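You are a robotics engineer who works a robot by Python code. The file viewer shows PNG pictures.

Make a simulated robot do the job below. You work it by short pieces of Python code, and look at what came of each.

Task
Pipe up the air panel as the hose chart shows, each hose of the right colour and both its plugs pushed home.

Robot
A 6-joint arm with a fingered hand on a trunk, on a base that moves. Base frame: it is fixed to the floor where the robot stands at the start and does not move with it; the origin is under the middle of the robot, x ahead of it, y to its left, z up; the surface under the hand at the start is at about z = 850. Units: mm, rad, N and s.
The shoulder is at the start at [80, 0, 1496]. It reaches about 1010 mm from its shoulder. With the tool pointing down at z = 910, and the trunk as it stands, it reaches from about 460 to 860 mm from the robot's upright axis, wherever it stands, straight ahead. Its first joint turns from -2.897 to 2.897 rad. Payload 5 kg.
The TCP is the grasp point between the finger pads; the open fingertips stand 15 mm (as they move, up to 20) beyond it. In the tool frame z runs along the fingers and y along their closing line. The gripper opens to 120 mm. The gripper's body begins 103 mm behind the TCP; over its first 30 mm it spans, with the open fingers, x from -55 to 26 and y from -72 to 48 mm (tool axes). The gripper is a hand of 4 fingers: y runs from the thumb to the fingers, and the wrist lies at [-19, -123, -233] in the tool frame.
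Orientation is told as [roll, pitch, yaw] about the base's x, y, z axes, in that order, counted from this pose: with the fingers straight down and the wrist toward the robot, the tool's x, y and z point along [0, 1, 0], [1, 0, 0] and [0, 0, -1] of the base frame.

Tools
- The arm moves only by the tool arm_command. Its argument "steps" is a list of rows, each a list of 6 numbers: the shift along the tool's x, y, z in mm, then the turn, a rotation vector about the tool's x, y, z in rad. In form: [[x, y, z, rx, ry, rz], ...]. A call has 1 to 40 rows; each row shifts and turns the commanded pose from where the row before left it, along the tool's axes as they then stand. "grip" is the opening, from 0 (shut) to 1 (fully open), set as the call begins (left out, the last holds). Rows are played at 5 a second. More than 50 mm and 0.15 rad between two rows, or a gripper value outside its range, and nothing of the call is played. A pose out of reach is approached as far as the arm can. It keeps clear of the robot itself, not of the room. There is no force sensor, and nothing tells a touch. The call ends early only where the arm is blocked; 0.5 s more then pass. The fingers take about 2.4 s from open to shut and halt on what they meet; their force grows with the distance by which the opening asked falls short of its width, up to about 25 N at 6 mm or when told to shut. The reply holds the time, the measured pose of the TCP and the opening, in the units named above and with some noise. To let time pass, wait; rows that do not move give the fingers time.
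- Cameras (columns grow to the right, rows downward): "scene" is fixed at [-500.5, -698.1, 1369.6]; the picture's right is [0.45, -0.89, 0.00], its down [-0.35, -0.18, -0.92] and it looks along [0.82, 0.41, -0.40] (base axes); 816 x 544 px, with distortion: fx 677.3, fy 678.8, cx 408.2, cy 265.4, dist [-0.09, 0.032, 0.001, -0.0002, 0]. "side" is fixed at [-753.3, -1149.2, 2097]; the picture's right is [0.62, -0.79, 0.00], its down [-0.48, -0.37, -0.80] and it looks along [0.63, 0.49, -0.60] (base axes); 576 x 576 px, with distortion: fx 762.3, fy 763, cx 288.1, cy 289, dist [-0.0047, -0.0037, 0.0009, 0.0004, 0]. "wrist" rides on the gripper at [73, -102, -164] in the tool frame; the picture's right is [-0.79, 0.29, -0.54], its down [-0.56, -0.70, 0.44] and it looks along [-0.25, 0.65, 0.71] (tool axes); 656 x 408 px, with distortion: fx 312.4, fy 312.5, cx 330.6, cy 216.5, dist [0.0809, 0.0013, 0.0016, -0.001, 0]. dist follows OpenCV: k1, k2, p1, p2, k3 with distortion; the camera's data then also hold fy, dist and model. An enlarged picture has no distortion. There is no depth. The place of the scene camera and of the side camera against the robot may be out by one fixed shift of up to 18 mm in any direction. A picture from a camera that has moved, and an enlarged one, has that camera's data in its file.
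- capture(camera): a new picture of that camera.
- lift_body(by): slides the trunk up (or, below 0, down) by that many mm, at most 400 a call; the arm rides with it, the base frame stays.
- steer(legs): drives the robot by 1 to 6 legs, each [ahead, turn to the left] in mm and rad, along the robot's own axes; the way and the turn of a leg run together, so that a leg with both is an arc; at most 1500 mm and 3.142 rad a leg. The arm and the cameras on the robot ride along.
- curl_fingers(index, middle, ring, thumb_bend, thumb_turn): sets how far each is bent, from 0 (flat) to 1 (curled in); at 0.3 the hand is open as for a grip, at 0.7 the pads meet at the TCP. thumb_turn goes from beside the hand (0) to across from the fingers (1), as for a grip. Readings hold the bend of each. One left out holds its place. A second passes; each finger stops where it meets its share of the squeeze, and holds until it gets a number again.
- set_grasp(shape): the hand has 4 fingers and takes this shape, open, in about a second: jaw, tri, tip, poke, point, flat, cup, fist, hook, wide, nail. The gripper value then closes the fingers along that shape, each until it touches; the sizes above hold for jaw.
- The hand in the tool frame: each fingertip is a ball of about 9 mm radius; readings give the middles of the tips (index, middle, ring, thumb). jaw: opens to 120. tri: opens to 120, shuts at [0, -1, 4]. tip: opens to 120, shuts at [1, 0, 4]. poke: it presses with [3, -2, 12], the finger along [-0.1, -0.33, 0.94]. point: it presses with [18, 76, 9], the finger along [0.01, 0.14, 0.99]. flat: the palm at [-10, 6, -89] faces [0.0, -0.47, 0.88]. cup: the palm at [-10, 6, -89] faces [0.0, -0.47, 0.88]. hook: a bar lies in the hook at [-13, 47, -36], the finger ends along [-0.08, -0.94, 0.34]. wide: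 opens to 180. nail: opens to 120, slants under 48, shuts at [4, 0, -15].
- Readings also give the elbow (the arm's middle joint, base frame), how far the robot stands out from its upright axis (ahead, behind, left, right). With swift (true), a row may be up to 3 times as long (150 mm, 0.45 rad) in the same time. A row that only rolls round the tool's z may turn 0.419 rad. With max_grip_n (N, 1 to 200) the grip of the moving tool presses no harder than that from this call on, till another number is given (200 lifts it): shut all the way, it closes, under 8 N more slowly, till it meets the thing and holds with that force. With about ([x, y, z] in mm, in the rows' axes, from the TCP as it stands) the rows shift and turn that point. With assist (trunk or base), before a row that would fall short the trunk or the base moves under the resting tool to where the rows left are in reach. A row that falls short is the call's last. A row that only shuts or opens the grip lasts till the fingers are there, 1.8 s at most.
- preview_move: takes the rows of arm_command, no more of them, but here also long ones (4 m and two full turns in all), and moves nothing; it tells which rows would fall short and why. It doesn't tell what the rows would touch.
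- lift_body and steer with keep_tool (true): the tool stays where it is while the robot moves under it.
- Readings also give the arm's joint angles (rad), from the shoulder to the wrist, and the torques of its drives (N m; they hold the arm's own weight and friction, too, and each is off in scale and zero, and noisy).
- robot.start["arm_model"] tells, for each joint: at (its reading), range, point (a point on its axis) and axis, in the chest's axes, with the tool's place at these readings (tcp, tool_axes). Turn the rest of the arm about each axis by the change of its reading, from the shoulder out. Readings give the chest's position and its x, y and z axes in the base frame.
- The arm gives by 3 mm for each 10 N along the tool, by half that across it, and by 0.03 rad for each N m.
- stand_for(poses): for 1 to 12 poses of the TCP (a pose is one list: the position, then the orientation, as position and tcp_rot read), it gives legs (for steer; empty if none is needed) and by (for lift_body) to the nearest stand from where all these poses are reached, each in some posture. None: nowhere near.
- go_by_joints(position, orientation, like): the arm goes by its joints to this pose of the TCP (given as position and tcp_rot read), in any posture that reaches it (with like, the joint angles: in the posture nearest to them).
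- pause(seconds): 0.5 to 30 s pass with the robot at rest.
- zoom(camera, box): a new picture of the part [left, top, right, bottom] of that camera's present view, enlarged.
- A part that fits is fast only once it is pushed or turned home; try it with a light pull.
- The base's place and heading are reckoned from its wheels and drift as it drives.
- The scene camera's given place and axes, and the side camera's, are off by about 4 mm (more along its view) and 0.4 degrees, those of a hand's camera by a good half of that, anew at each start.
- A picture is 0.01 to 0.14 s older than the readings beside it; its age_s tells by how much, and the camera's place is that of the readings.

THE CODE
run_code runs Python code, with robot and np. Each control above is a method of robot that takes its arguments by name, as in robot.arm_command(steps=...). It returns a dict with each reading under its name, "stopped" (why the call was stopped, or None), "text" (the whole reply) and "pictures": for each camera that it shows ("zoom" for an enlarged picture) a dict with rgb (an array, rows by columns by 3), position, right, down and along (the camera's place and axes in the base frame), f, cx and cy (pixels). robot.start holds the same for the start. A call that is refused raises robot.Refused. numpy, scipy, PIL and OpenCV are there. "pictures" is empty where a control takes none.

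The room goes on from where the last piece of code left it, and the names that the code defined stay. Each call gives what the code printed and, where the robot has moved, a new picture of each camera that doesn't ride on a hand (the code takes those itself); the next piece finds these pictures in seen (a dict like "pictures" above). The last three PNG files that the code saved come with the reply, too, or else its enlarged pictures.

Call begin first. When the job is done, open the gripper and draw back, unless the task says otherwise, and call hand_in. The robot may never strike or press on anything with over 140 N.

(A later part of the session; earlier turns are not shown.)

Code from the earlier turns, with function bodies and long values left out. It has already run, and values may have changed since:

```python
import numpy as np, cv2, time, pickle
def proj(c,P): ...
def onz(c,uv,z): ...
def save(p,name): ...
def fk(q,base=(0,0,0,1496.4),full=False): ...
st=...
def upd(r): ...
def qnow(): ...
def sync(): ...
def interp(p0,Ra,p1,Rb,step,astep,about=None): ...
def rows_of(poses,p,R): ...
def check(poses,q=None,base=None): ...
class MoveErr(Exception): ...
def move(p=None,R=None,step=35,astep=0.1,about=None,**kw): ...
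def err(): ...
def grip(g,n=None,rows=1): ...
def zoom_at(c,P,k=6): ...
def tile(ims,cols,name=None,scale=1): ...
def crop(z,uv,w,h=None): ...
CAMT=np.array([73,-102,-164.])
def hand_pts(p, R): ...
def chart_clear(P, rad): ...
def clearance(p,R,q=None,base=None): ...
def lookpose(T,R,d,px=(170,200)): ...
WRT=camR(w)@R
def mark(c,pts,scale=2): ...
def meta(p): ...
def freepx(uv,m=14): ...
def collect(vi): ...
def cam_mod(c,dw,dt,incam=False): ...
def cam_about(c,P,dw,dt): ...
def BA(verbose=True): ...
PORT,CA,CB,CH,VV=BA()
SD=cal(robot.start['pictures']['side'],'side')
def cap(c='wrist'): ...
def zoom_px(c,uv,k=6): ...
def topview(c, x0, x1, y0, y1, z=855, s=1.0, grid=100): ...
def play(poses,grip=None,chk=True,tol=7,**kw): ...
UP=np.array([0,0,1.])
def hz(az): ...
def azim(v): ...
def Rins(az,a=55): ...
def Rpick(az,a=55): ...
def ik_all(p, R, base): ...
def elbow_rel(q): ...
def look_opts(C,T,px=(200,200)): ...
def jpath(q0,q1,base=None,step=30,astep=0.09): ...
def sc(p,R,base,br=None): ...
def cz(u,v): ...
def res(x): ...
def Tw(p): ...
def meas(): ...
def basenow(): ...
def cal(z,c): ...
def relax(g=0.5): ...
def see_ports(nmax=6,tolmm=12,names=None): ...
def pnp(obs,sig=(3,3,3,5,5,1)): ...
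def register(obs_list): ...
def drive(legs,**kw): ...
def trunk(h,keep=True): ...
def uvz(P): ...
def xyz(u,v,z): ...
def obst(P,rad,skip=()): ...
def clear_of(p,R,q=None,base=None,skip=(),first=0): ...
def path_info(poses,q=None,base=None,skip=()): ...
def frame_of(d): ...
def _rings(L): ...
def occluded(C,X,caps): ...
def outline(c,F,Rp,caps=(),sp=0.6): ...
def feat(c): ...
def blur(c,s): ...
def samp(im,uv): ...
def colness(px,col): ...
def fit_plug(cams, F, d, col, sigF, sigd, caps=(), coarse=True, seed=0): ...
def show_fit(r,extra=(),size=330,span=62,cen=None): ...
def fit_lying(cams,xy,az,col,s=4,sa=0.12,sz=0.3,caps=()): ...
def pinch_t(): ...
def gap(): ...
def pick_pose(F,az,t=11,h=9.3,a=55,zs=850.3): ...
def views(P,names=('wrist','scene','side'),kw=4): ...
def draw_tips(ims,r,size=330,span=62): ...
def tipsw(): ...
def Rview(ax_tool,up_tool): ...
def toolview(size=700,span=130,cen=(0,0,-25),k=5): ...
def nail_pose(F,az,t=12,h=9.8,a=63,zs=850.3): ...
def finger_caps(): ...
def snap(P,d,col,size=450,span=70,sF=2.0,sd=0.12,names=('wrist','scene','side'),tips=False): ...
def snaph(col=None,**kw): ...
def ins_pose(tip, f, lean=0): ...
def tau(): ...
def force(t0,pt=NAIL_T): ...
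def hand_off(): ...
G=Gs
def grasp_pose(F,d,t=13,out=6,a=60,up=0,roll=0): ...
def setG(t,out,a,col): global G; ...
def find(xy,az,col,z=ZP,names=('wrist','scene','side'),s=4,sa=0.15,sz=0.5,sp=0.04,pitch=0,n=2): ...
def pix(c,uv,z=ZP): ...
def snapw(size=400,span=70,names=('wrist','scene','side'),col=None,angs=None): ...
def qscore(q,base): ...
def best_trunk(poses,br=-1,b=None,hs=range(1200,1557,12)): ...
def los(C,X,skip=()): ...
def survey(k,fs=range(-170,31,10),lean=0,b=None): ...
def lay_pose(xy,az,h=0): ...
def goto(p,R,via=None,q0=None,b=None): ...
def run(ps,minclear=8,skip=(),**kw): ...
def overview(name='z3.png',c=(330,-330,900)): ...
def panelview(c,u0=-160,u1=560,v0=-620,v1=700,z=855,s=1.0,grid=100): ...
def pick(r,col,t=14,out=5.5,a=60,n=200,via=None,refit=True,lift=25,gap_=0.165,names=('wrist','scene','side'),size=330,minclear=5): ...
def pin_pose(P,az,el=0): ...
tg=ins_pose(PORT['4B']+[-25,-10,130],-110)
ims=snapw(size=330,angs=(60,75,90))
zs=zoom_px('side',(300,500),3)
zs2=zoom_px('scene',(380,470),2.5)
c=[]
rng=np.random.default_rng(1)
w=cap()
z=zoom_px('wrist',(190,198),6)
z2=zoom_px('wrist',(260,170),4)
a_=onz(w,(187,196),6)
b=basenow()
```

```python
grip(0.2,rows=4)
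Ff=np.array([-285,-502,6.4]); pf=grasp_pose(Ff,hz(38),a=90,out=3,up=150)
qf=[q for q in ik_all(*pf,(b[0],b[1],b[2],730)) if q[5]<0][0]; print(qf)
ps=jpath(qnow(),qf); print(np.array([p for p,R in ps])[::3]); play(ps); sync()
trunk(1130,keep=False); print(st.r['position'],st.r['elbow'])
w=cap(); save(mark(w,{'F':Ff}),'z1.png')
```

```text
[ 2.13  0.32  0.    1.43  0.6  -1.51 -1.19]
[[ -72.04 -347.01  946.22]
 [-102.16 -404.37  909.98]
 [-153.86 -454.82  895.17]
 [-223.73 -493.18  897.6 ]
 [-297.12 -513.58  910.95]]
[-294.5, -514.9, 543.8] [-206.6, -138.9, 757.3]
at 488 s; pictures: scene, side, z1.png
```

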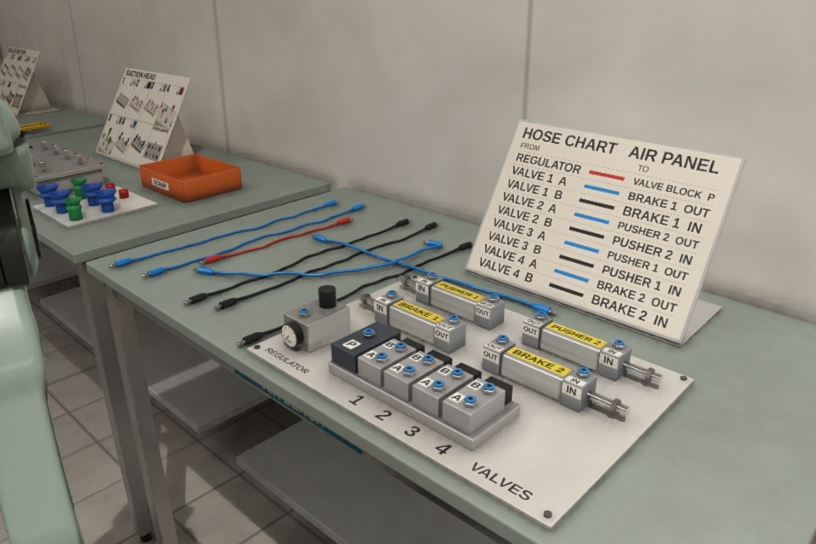

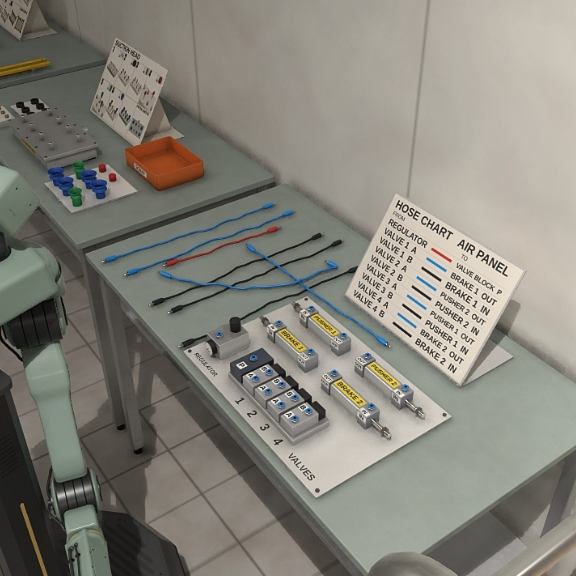

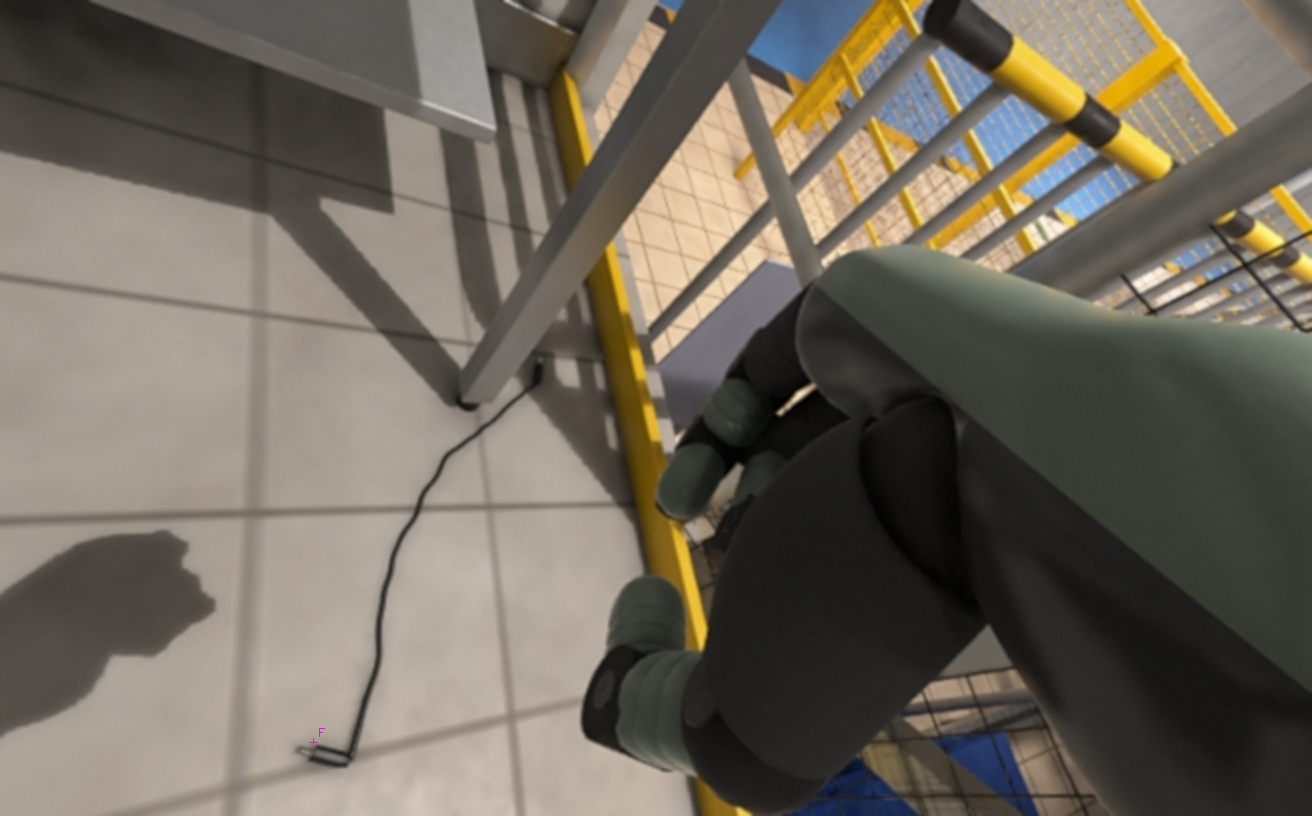

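```python
trunk(860,keep=False); print(st.r['position'],st.r['elbow'],st.r['joint torques'])
w=cap(); C1=zoom_px('wrist',proj(w,Ff),4)
print(robot.preview_move(steps=[[0,0,60,0,0,0]])['text'][:200])
zb=zoom_px('side',(110,530),4); save(zb,'z2.png')
a_=onz(SD,(140,560),0); print([onz(SD,(170,545),z) for z in (200,250,300)])
r=fit_plug([C1],Ff+[-6,2,0],hz(38),'black',np.diag([6,6,0.3]),np.c_[UP*0.2,np.cross(UP,hz(38))*0.02]); print(r['F'],azim(r['d']),r['q']); tile(show_fit(r,span=100),1,'z1.png')
```

```text
[-295.9, -515.1, 273.4] [-206.1, -141.8, 489.6] [0.14, 12.93, -0.4, 11.72, 1.16, 0.4, 0.08]
every row is in reach
fingertips at the last pose, as now bent (base frame): [[-278.0, -529.0, 228.0], [-305.0, -519.0, 269.0], [-325.0, -529.0, 278.0], [-307.0, -496.0, 229.0]]
[array([ 69.58, -76.81, 200.  ]), array([  48.12, -104.84,  250.  ]), array([  26.66, -132.88,  300.  ])]
[-293.26 -500.47    6.35] 46.5280187439457 [(137, 196)]
at 492 s; pictures: scene, side, z2.png, z1.png
```

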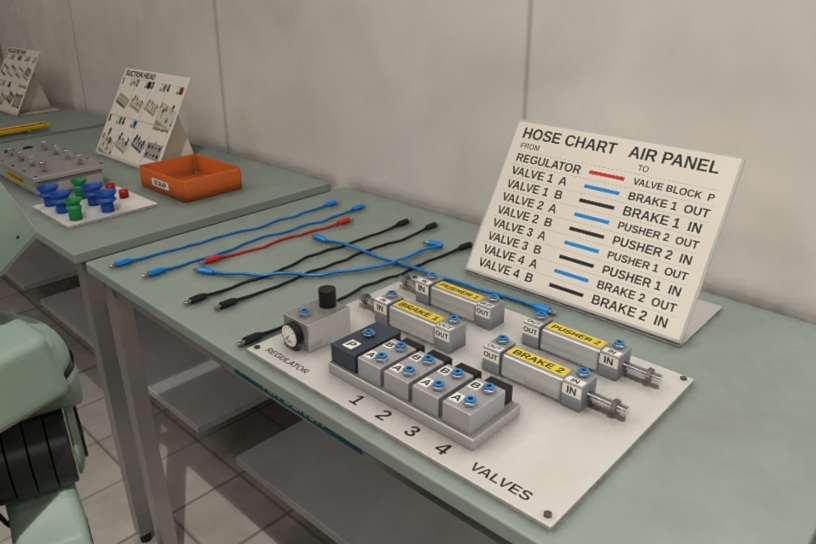

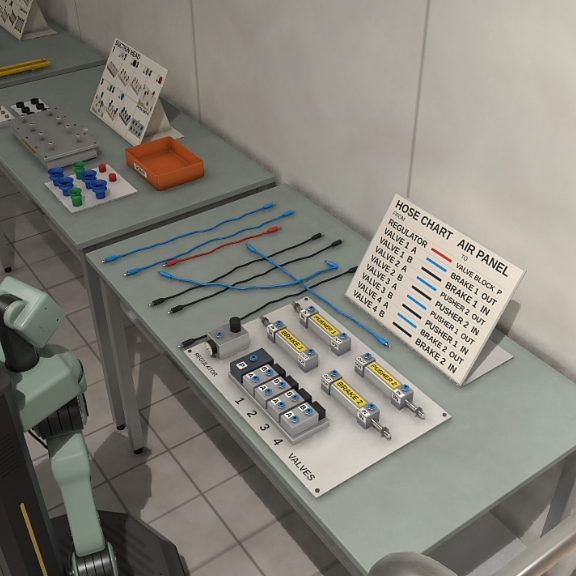

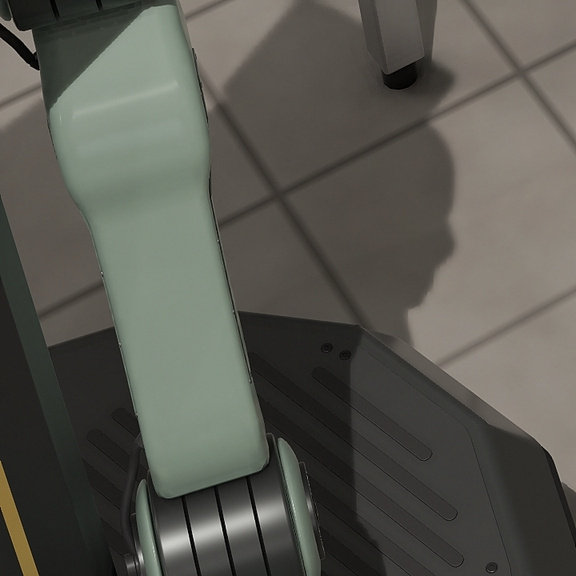

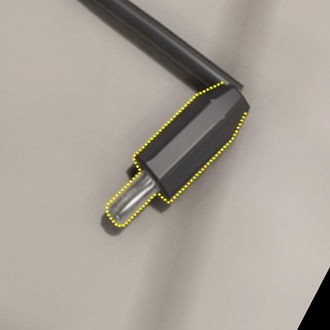

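```python
libH = r'''
def pickv(r,col,t=15,zs=850.3,via=None,names=('wrist','scene','side'),size=330,minclear=3,lift=25,gap_=0.165,refit=True,roll=0):
    F,d=r['F'].copy(),hz(azim(r['d'])); ims=[]; F[2]=zs+6.4
    gp=lambda up:grasp_pose(F,d,t,2.9,90,up=up,roll=roll)
    grip(gap_,rows=1)
    run(goto(*gp(24),via=via if via is not None else [gp(65)]),minclear); sync(); move(*gp(24))
    if refit:
        r2=find(F,azim(d),col,z=F[2],s=2.5,sa=0.08,sz=0.5,names=names); ims+=show_fit(r2,size=size,span=90)[:2]
        if sum(a_ for a_,b_ in r2['q'])>0.55*sum(b_ for a_,b_ in r2['q']) and np.linalg.norm(r2['F']-F)<7: F[:2]=r2['F'][:2]; d=hz(azim(r2['d']))
        else: tile(ims,2,'z1.png'); raise MoveErr('refit doubtful')
    relax(0.6); move(*gp(14),step=8); relax(0.5); move(*gp(7),step=5); relax(0.4); t0=tau()
    for up in (2,0.5,-0.7,-1.7,-2.7,-3.7,-4.7):
        move(*gp(up),step=3); f=force(t0)
        if f[2]>3.0: break
    print('touch at',up,err()[:3],f)
    grip(0,n=5,rows=10); w1=st.r['gripper_width']; grip(0,n=200,rows=5); setG(t,1.5,90,col); print('width',w1,st.r['gripper_width'])
    move(st.p+[0,0,lift],step=7); ims+=snapw(size=size,names=names,angs=())[:2]
    return ims
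'''
open('libH.py','w').write(libH); exec(libH)
trunk(735,keep=False)
ims=pickv(r,'black',t=13,zs=0,names=('wrist',)); tile(ims,2,'z1.png')
```

```text
{'ok': True, 'n': 5, 'q': array([ 2.14,  0.45,  0.  ,  0.85,  0.68, -1.24, -1.59]), 'jump': 0.14, 'clear': (173.1, 'table', 0, 4), 'score': -0.02}
Traceback (most recent call last):
  File "code71", line 22, in <module>
    ims=pickv(r,'black',t=13,zs=0,names=('wrist',)); tile(ims,2,'z1.png')
MoveErr: would fall short: row 1, 2, 3 (row 1: the arm would meet the robot's body; short by 16.0 mm and 0.035 rad; no clear posture reaches the last pose from here; with assist the robot looks for a place from which the rows are in reach)
fingertips at the last pose, as now bent (base frame): [[-288.0, -524.0, 34.0], [-315.0, -521.0, 74.0], [-333.0, -534.0, 85.0], [-316.0, -501.0, 35.0]]
at 495 s; pictures: scene, side
```

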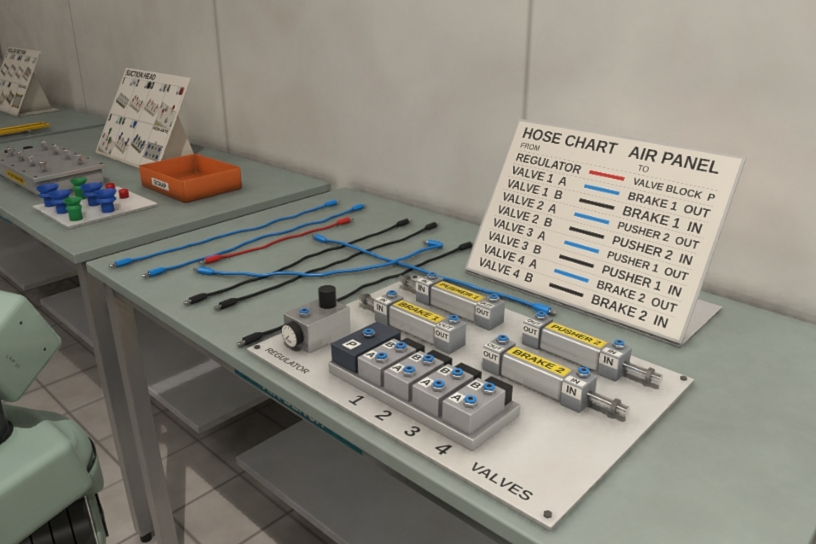

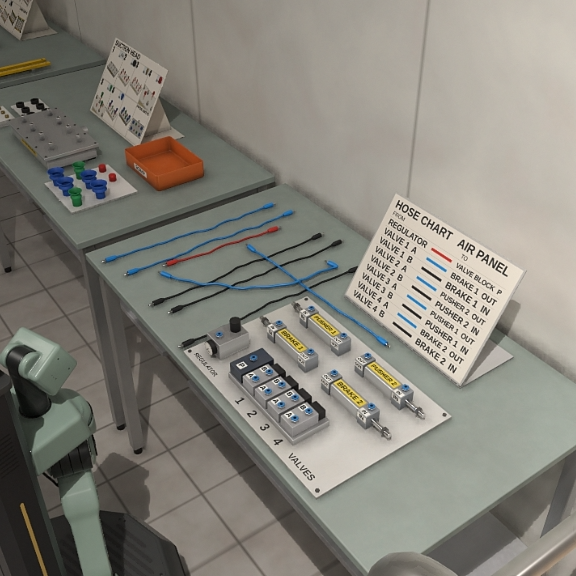

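```python
print(st.r['text'])
F=r['F'].copy(); d=r['d']
for h in (735,750,765,780): print(h,[q for q in ik_all(*grasp_pose(F,d,13,2.9,90,up=-3),(b[0],b[1],b[2],h)) if q[5]<0])
trunk(765,keep=False)
ps=interp(st.p,st.R,*grasp_pose(F,d,13,2.9,90,up=-3),25,0.1); print(robot.preview_move(steps=rows_of(ps,st.p,st.R))['text'])
```

```text
time: 494.9
position: [-294.4, -516.3, 141.5]
tcp_rot: [-0.003, 0.006, -0.906]
gripper_width: 18.8
shape: nail
bend: [0.73, 0.93, 0.96, 0.48, 1.0]
fingertips: [[5.1, 18.2, -15.5], [-10.9, -4.3, -55.9], [-33.0, -8.6, -66.4], [3.3, -17.7, -16.9]]
joint angles: [2.119, 0.316, 0.0, 1.429, 0.593, -1.504, -1.182]
joint torques: [0.09, 12.9, -0.36, 11.92, 1.17, 0.37, 0.12]
elbow: [-206.9, -140.3, 353.8]
joints allow a turn about the tool's z of: [3.84, 0.0]
trunk travel left (down, up): [-9.0, 831.0]
robot x, y, heading: [-201.9, -1.9, -0.002]
stands out: [296.0, 296.0, 338.0, 582.0]
chest position: [-199.4, -1.1, 730.1]
chest axes: [[1.0, -0.0019, 0.0], [0.0019, 1.0, 0.0001], [0.0, -0.0001, 1.0]]
735 [array([ 2.14,  0.51,  0.  ,  0.63,  0.71, -1.12, -1.7 ])]
750 [array([ 2.14,  0.57,  0.  ,  0.47,  0.75, -1.05, -1.78])]
765 []
780 []
would fall short: row 1, 2, 3, 4, 5, 6, 7, 8 (row 1: the arm would meet the robot's body; short by 4.0 mm and 0.0 rad; no clear posture reaches the last pose from here; it does with the tool turned by [-0.384, 0.367, 0.0] rad about the base axes; with assist the robot looks for a place from which the rows are in reach)
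fingertips at the last pose, as now bent (base frame): [[-288.0, -525.0, 6.0], [-315.0, -521.0, 48.0], [-333.0, -534.0, 57.0], [-318.0, -500.0, 9.0]]
at 496 s; pictures: scene, side
```

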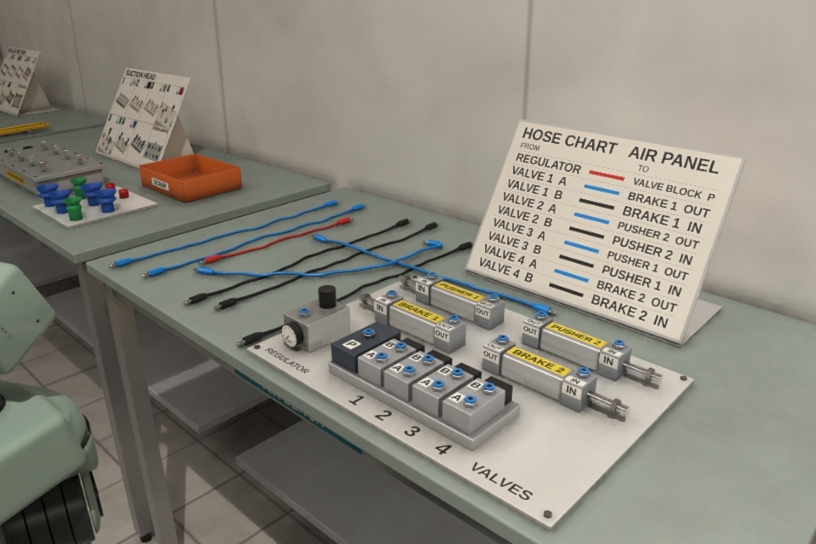

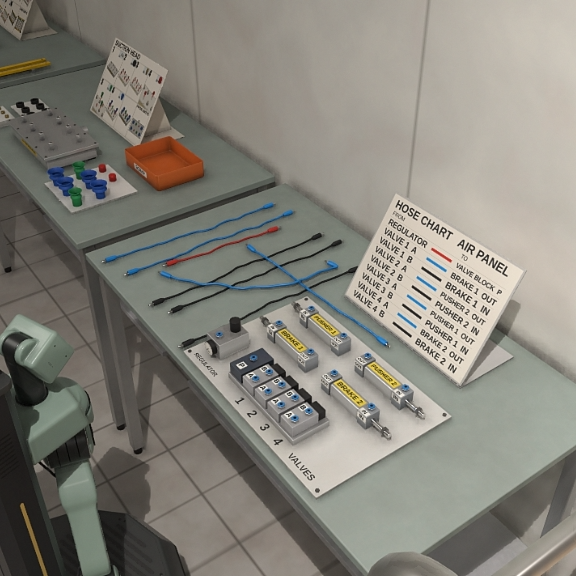

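```python
drive([[0,-0.7]]); b=basenow(); print(b)
for h in (735,750,765,780): print(h,[q for q in ik_all(*grasp_pose(F,d,13,2.9,90,up=-3),(b[0],b[1],b[2],h)) if q[5]<0])
q=qnow(); q[0]=1.5; ps=jpath(qnow(),q); print(robot.preview_move(steps=rows_of(ps,st.p,st.R))['text'][:300]); play(ps); sync()
ps=goto(*grasp_pose(F,d,13,2.9,90,up=110)); play(ps); sync()
ps=interp(st.p,st.R,*grasp_pose(F,d,13,2.9,90,up=-3),25,0.1); print(robot.preview_move(steps=rows_of(ps,st.p,st.R))['text'])
r=find(F,azim(d),'black',z=6.4,names=('wrist',),s=6,n=3); tile(show_fit(r,span=100),1,'z1.png')
```

```text
[-204.4, 3.0, -0.695] None 
(np.float64(-200.4948826538235), np.float64(1.0155579576606633), np.float64(-0.6937384300408338), np.float64(765.4))
735 [array([ 1.47,  0.31,  0.  ,  0.97,  0.68, -1.24, -1.63])]
750 [array([ 1.47,  0.33,  0.  ,  0.88,  0.69, -1.19, -1.67])]
765 [array([ 1.47,  0.36,  0.  ,  0.79,  0.71, -1.14, -1.71])]
780 [array([ 1.47,  0.4 ,  0.  ,  0.67,  0.74, -1.08, -1.77])]
every row is in reach
fingertips at the last pose, as now bent (base frame): [[-336.0, -563.0, 192.0], [-362.0, -553.0, 233.0], [-382.0, -562.0, 242.0], [-359.0, -532.0, 194.0]]
every row is in reach
fingertips at the last pose, as now bent (base frame): [[-288.0, -525.0, 5.0], [-316.0, -520.0, 46.0], [-334.0, -534.0, 56.0], [-318.0, -499.0, 7.0]]
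found [-294.73 -501.99    6.6 ] az 46.4 pitch 0.1 [(155, 175)]
at 502 s; pictures: scene, side, z1.png
```

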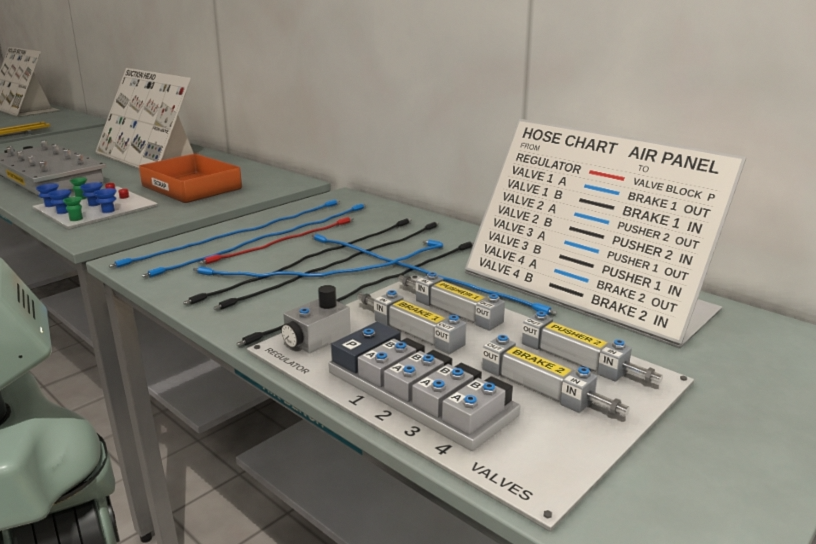

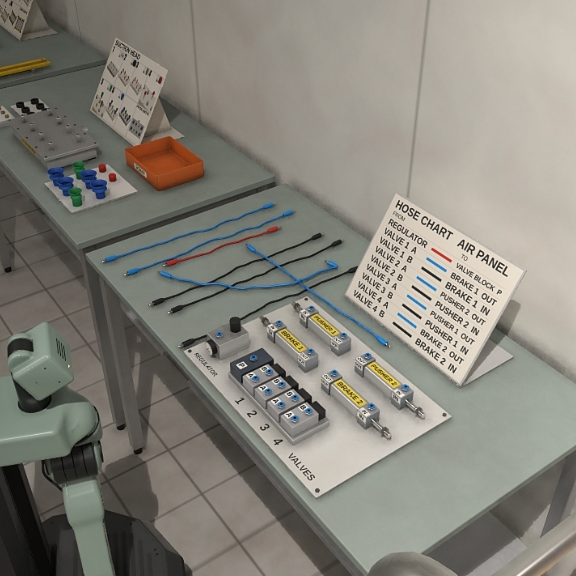

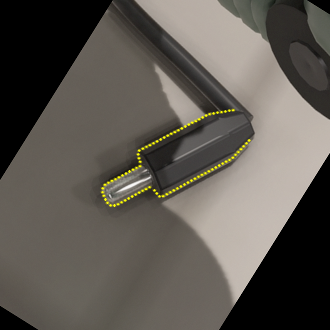

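```python
ims=pickv(r,'black',t=11,zs=0,names=('wrist',)); tile(ims+[cap()],3,'z1.png')
```

```text
{'ok': True, 'n': 4, 'q': array([ 1.47,  0.31,  0.  ,  0.95,  0.68, -1.23, -1.63]), 'jump': 0.14, 'clear': (173.1, 'table', 0, 3), 'score': 0.42}
found [-294.27 -500.27    6.55] az 46.5 pitch -0.3 [(117, 118)]
touch at -0.7 [ 0.54 -0.49  0.8 ] [0.98 1.51 4.5 ]
width 9.9 7.2
{'t': 9.9, 'out': 2.9, 'a': 89.3, 'yaw': -3.4} [(93, 112)] y -3.1 w 6.8 t 512.5
at 513 s; pictures: scene, side, z1.png
```

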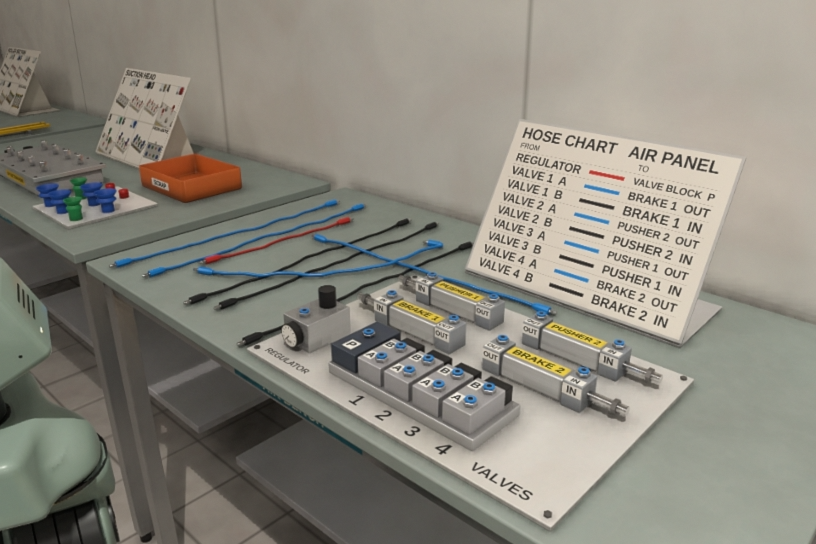

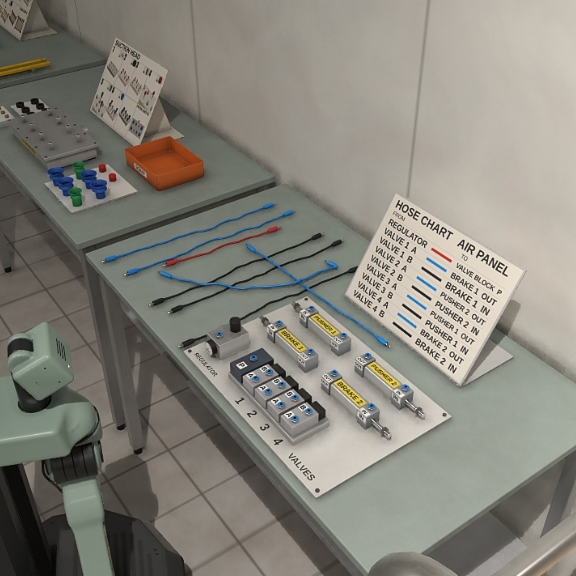

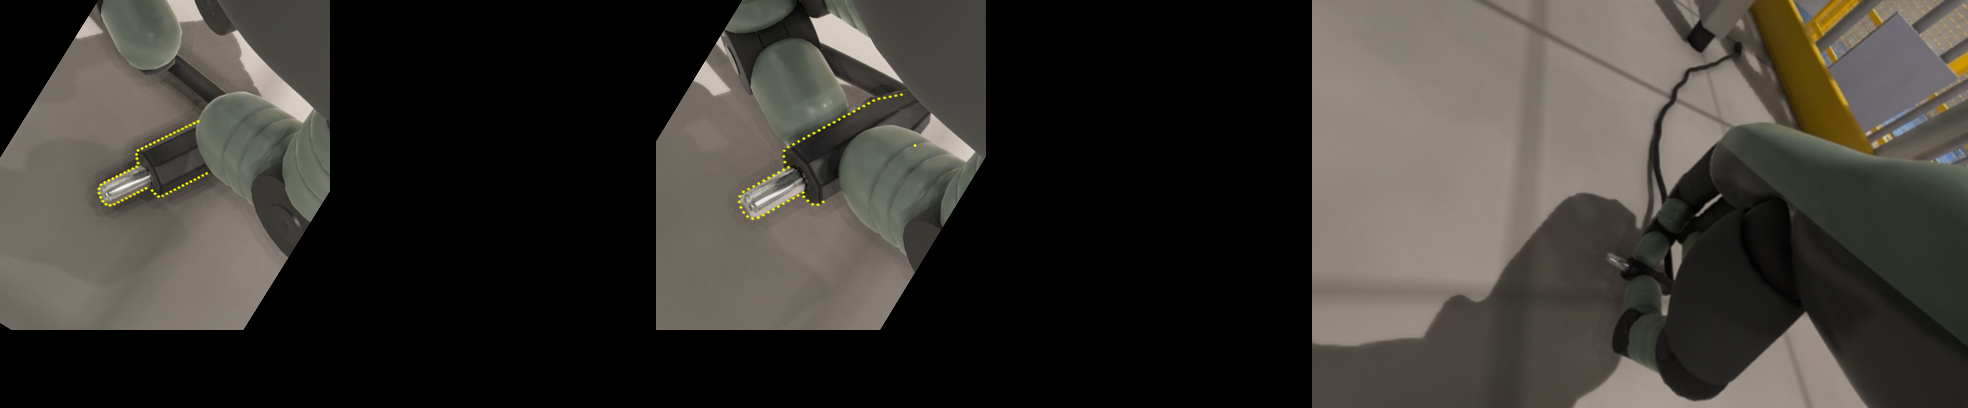

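```python
move(st.p+[0,0,80],step=15)
for h in (1000,1280,1556):
    trunk(h,keep=False); print(st.r['position'],st.r['gripper_width'])
    if st.r['gripper_width']<1.5: break
ims=snapw(size=330,names=('wrist',),angs=()); tile(ims+[cap()],2,'z1.png')
def cart(*poses,step=25,astep=0.08):
    about=G['F']; ps=[]; cur=(st.p,st.R)
    for v in poses: ps+=interp(*cur,*v,step,astep,about); cur=v
    return ps
ps=cart(pin_pose([-220,-560,1150],0,30),pin_pose([-80,-640,1530],-30,70)); print(path_info(ps))
```

```text
[-304.9, -513.6, 331.4] 6.9
[-304.8, -513.8, 613.5] 6.4
[-305.2, -512.9, 891.0] 6.4
{'t': 11.4, 'out': 2.8, 'a': 92.0, 'yaw': 0.2} [(103, 120)] y -0.5 w 6.4 t 525.9
{'ok': True, 'n': 30, 'q': array([ 1.05,  0.64,  0.  ,  2.3 ,  0.52, -1.7 ,  1.22]), 'margin': 0.26, 'jump': 0.12, 'clear': (293.2, 'box5', 4, 0), 'sing': 1.48, 'score': 0.23}
at 526 s; pictures: scene, side, z1.png
```

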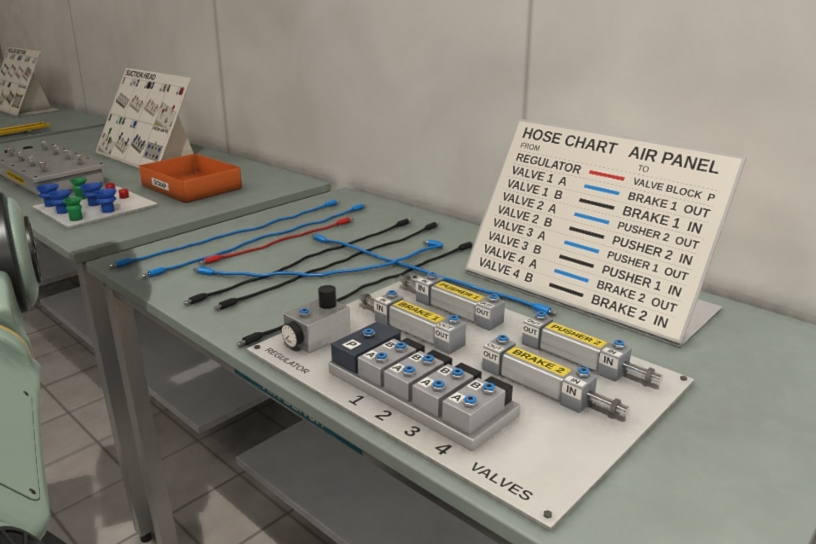

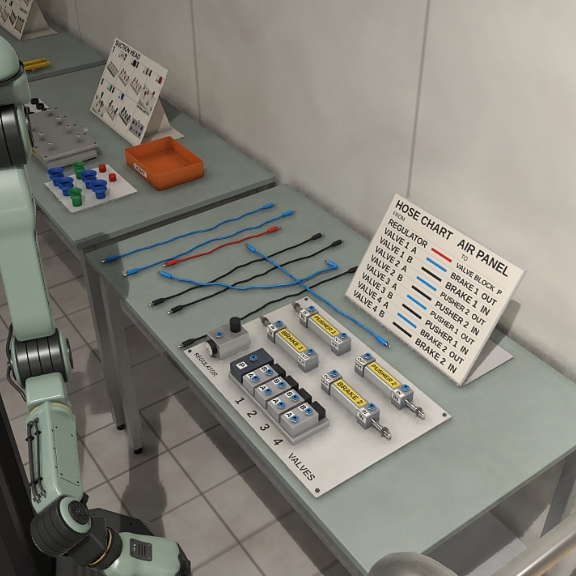

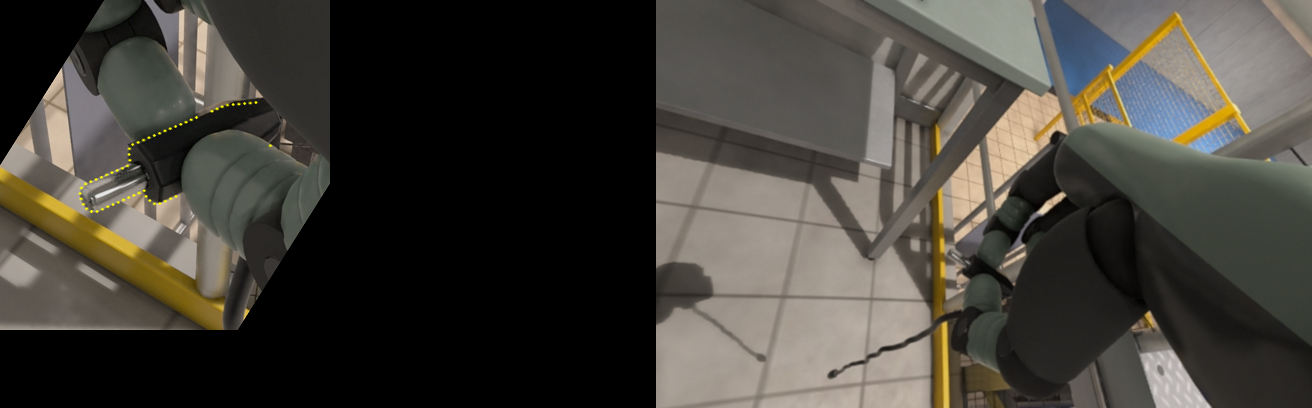

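```python
libH+='''
def cart(*poses,step=25,astep=0.08):
    about=G['F']; ps=[]; cur=(st.p,st.R)
    for v in poses: ps+=interp(*cur,*v,step,astep,about); cur=v
    return ps
def held():
    if st.r['gripper_width']<1.2: raise MoveErr('plug lost')
'''; open('libH.py','w').write(libH); exec(libH)
run(ps); held()
B=xyz(190,-410,850)
run(cart(pin_pose(B+[0,0,670],-25,70),step=18)); held(); upd(robot.pause(seconds=3))
tile([zoom_at('scene',B+[0,0,90],3),zoom_at('side',B+[0,0,300],1.8)],2,'z1.png')
```

```text
{'ok': True, 'n': 30, 'q': array([ 1.05,  0.64,  0.  ,  2.3 ,  0.52, -1.7 ,  1.22]), 'jump': 0.12, 'clear': (293.2, 'box5', 4, 0), 'score': 0.23}
{'ok': True, 'n': 20, 'q': array([ 0.43,  0.86,  0.  ,  1.62,  0.  , -1.22,  1.33]), 'jump': 0.05, 'clear': (345.2, 'chart', 11, 19), 'score': 0.25}
at 542 s; pictures: scene, side, z1.png
```

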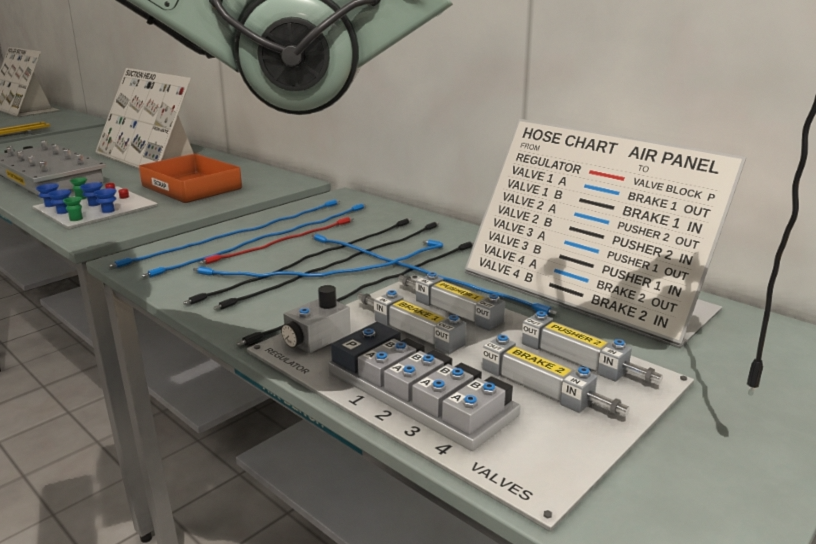

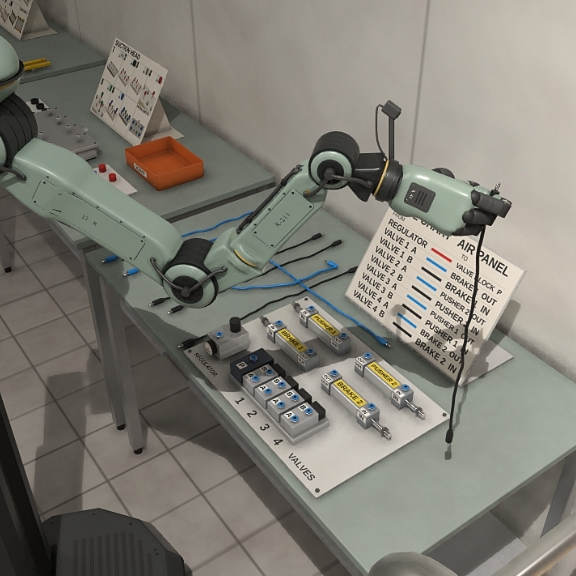

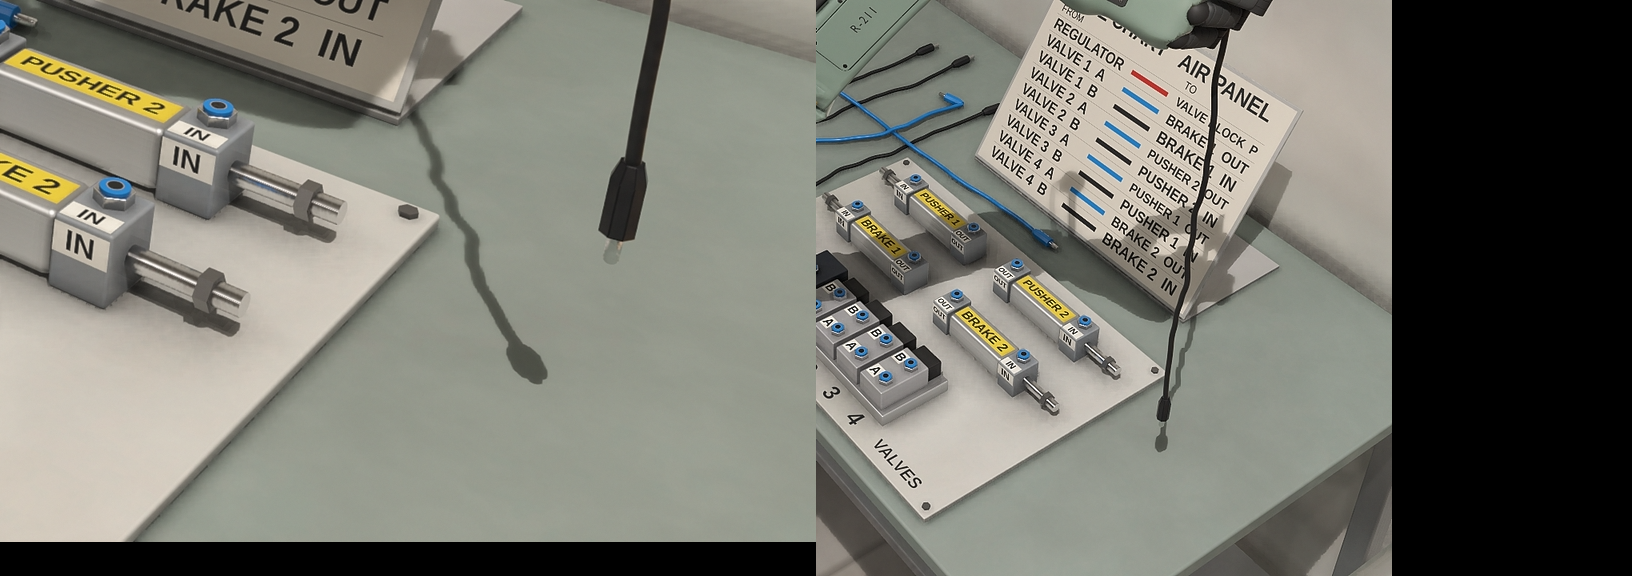

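```python
e=hz(105)
run(cart(pin_pose(B+e*12+[0,0,580],-25,70),pin_pose(B+e*60+[0,0,560],-25,70),pin_pose(B+e*120+[0,0,520],-20,65),pin_pose(B+e*200+[0,0,440],0,50))); held()
print(G['F'],G['d'])
for lean in (15,25): print(lean); survey('4B',range(-130,-20,10),lean=lean)
b=basenow()
for h in (1556,1480,1400):
    bb=(b[0],b[1],b[2],h); q=[q for q in ik_all(st.p,st.R,bb) if q[5]<0][0]
    print(h,path_info(cart(pin_pose(xyz(100,-205,1150),60,0),ins_pose(xyz(70,-170,1020),-115,25)),q,bb))
```

```text
{'ok': True, 'n': 16, 'q': array([ 0.51,  0.34,  0.  ,  2.06,  0.35, -1.44,  0.8 ]), 'jump': 0.08, 'clear': (299.1, 'box1', 23, 9), 'score': 0.48}
[ 15.23  -0.53 -13.32] [ 1.    0.   -0.04]
15
  4B f -110 clear (2.7, '4A', 3) cam (4.0, '4A') arm- 0.33@1308 arm+ 0.33@1308 los -0
  4B f -100 clear (2.7, '4A', 3) cam (4.3, '4A') arm- 0.25@1284 arm+ 0.20@1320 los -0
  4B f  -90 clear (2.8, '4A', 3) cam (5.3, '4A') arm- 0.19@1272 arm+ -0.07@1464 los 6
  4B f  -80 clear (4.3, '4A', 3) cam (7.5, '4A') arm- 0.19@1272 arm+ 0.08@1368 los 7
  4B f  -70 clear (8.0, '4A', 3) cam (9.2, 'box1') arm- 0.24@1284 arm+ 0.24@1284 los 5
  4B f  -60 clear (8.5, 'box1', 0) cam (9.2, 'box1') arm- 0.32@1296 arm+ 0.32@1296 los 1
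  4B f  -50 clear (5.8, '3B', 4) cam (9.2, 'box1') arm- 0.42@1308 arm+ 0.42@1308 los 0
  4B f  -40 clear (5.5, '3B', 4) cam (9.2, 'box1') arm- 0.47@1284 arm+ 0.55@1548 los 1
  4B f  -30 clear (5.3, '3B', 2) cam (9.2, 'box1') arm- 0.36@1296 arm+ 0.50@1548 los 4
25
  4B f -110 clear (2.8, '4A', 3) cam (3.5, '4A') arm- 0.36@1344 arm+ 0.33@1356 los 8
  4B f -100 clear (2.8, '4A', 3) cam (4.7, '4A') arm- 0.28@1332 arm+ 0.20@1476 los 8
  4B f  -90 clear (3.7, '4A', 3) cam (7.0, '4A') arm- 0.26@1320 arm+ -0.30@1548 los 11
  4B f  -80 clear (6.9, '4A', 3) cam (8.5, 'box1') arm- 0.26@1320 arm+ 0.17@1476 los 11
  4B f  -70 clear (7.4, 'box1', 0) cam (8.5, 'box1') arm- 0.31@1332 arm+ 0.31@1332 los 8
  4B f  -60 clear (7.4, 'box1', 0) cam (8.5, 'box1') arm- 0.39@1344 arm+ 0.39@1344 los 6
  4B f  -50 clear (7.4, 'box1', 0) cam (8.5, 'box1') arm- 0.49@1356 arm+ 0.49@1356 los 5
  4B f  -40 clear (7.4, 'box1', 0) cam (8.5, 'box1') arm- 0.47@1356 arm+ 0.60@1548 los 6
  4B f  -30 clear (7.2, '3B', 2) cam (8.5, 'box1') arm- 0.33@1380 arm+ 0.49@1548 los 7
1556 {'ok': True, 'n': 32, 'q': array([-0.05,  0.03,  0.  ,  1.66, -0.98, -0.8 , -0.27]), 'margin': 0.42, 'jump': 0.14, 'clear': (108.7, '1A', 17, 31), 'sing': 0.8, 'score': 0.39}
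1480 {'ok': True, 'n': 32, 'q': array([-0.05,  0.05,  0.  ,  1.86, -0.83, -0.93, -0.5 ]), 'margin': 0.24, 'jump': 0.11, 'clear': (108.7, '1A', 17, 31), 'sing': 0.93, 'score': 0.21}
1400 {'ok': True, 'n': 32, 'q': array([-0.05,  0.12,  0.  ,  2.02, -0.73, -1.1 , -0.69]), 'margin': 0.08, 'jump': 0.08, 'clear': (108.7, '1A', 17, 31), 'sing': 1.1, 'score': 0.05}
at 546 s; pictures: scene, side
```

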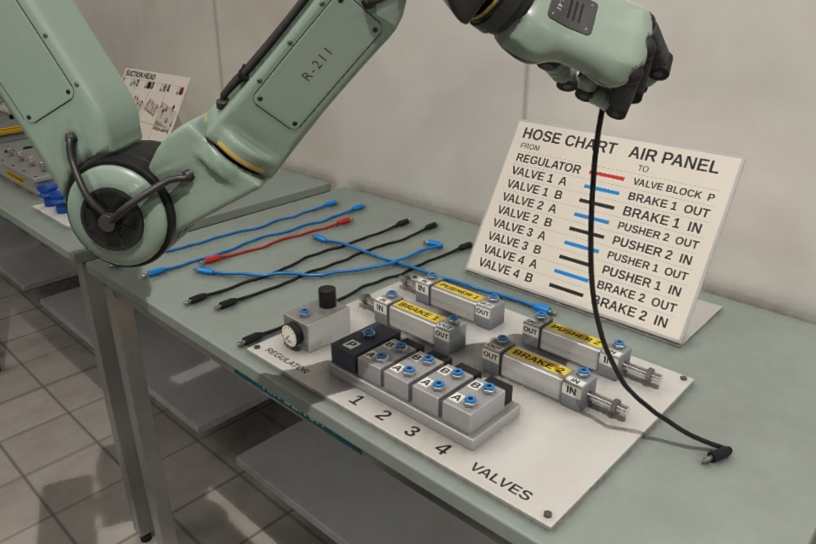

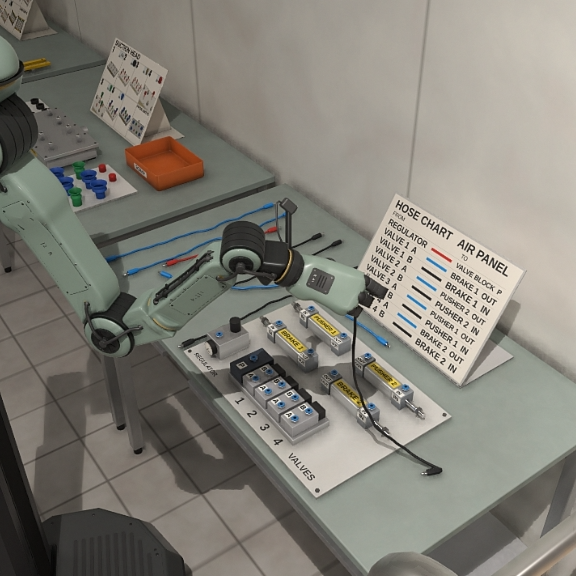

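```python
e=hz(92)
run(cart(pin_pose(B+e*375+[0,0,430],25,35))); held()
z1=zoom_at('scene',B+[0,60,30],3)
run(cart(pin_pose(xyz(90,-130,1140),60,0),ins_pose(xyz(70,-150,1020),-115,25))); held()
ims=snapw(size=400,angs=(80,100),span=80); tile(ims,3,'z1.png'); tile([z1,zoom_at('side',xyz(100,-250,950),3)],2,'z2.png')
```

```text
{'ok': True, 'n': 8, 'q': array([ 0.29,  0.26,  0.  ,  2.33,  0.36, -1.8 ,  0.57]), 'jump': 0.05, 'clear': (296.4, 'box1', 23, 7), 'score': 0.18}
{'ok': True, 'n': 26, 'q': array([-0.1 ,  0.01,  0.  ,  1.67, -1.02, -0.84, -0.23]), 'jump': 0.13, 'clear': (110.3, '1A', 17, 25), 'score': 0.19}
{'t': 10.9, 'out': 5.7, 'a': 86.0, 'yaw': -2.1} [(88, 106), (93, 114), (58, 81)] y -2.1 w 4.1 t 554.3
at 557 s; pictures: scene, side, z1.png, z2.png
```

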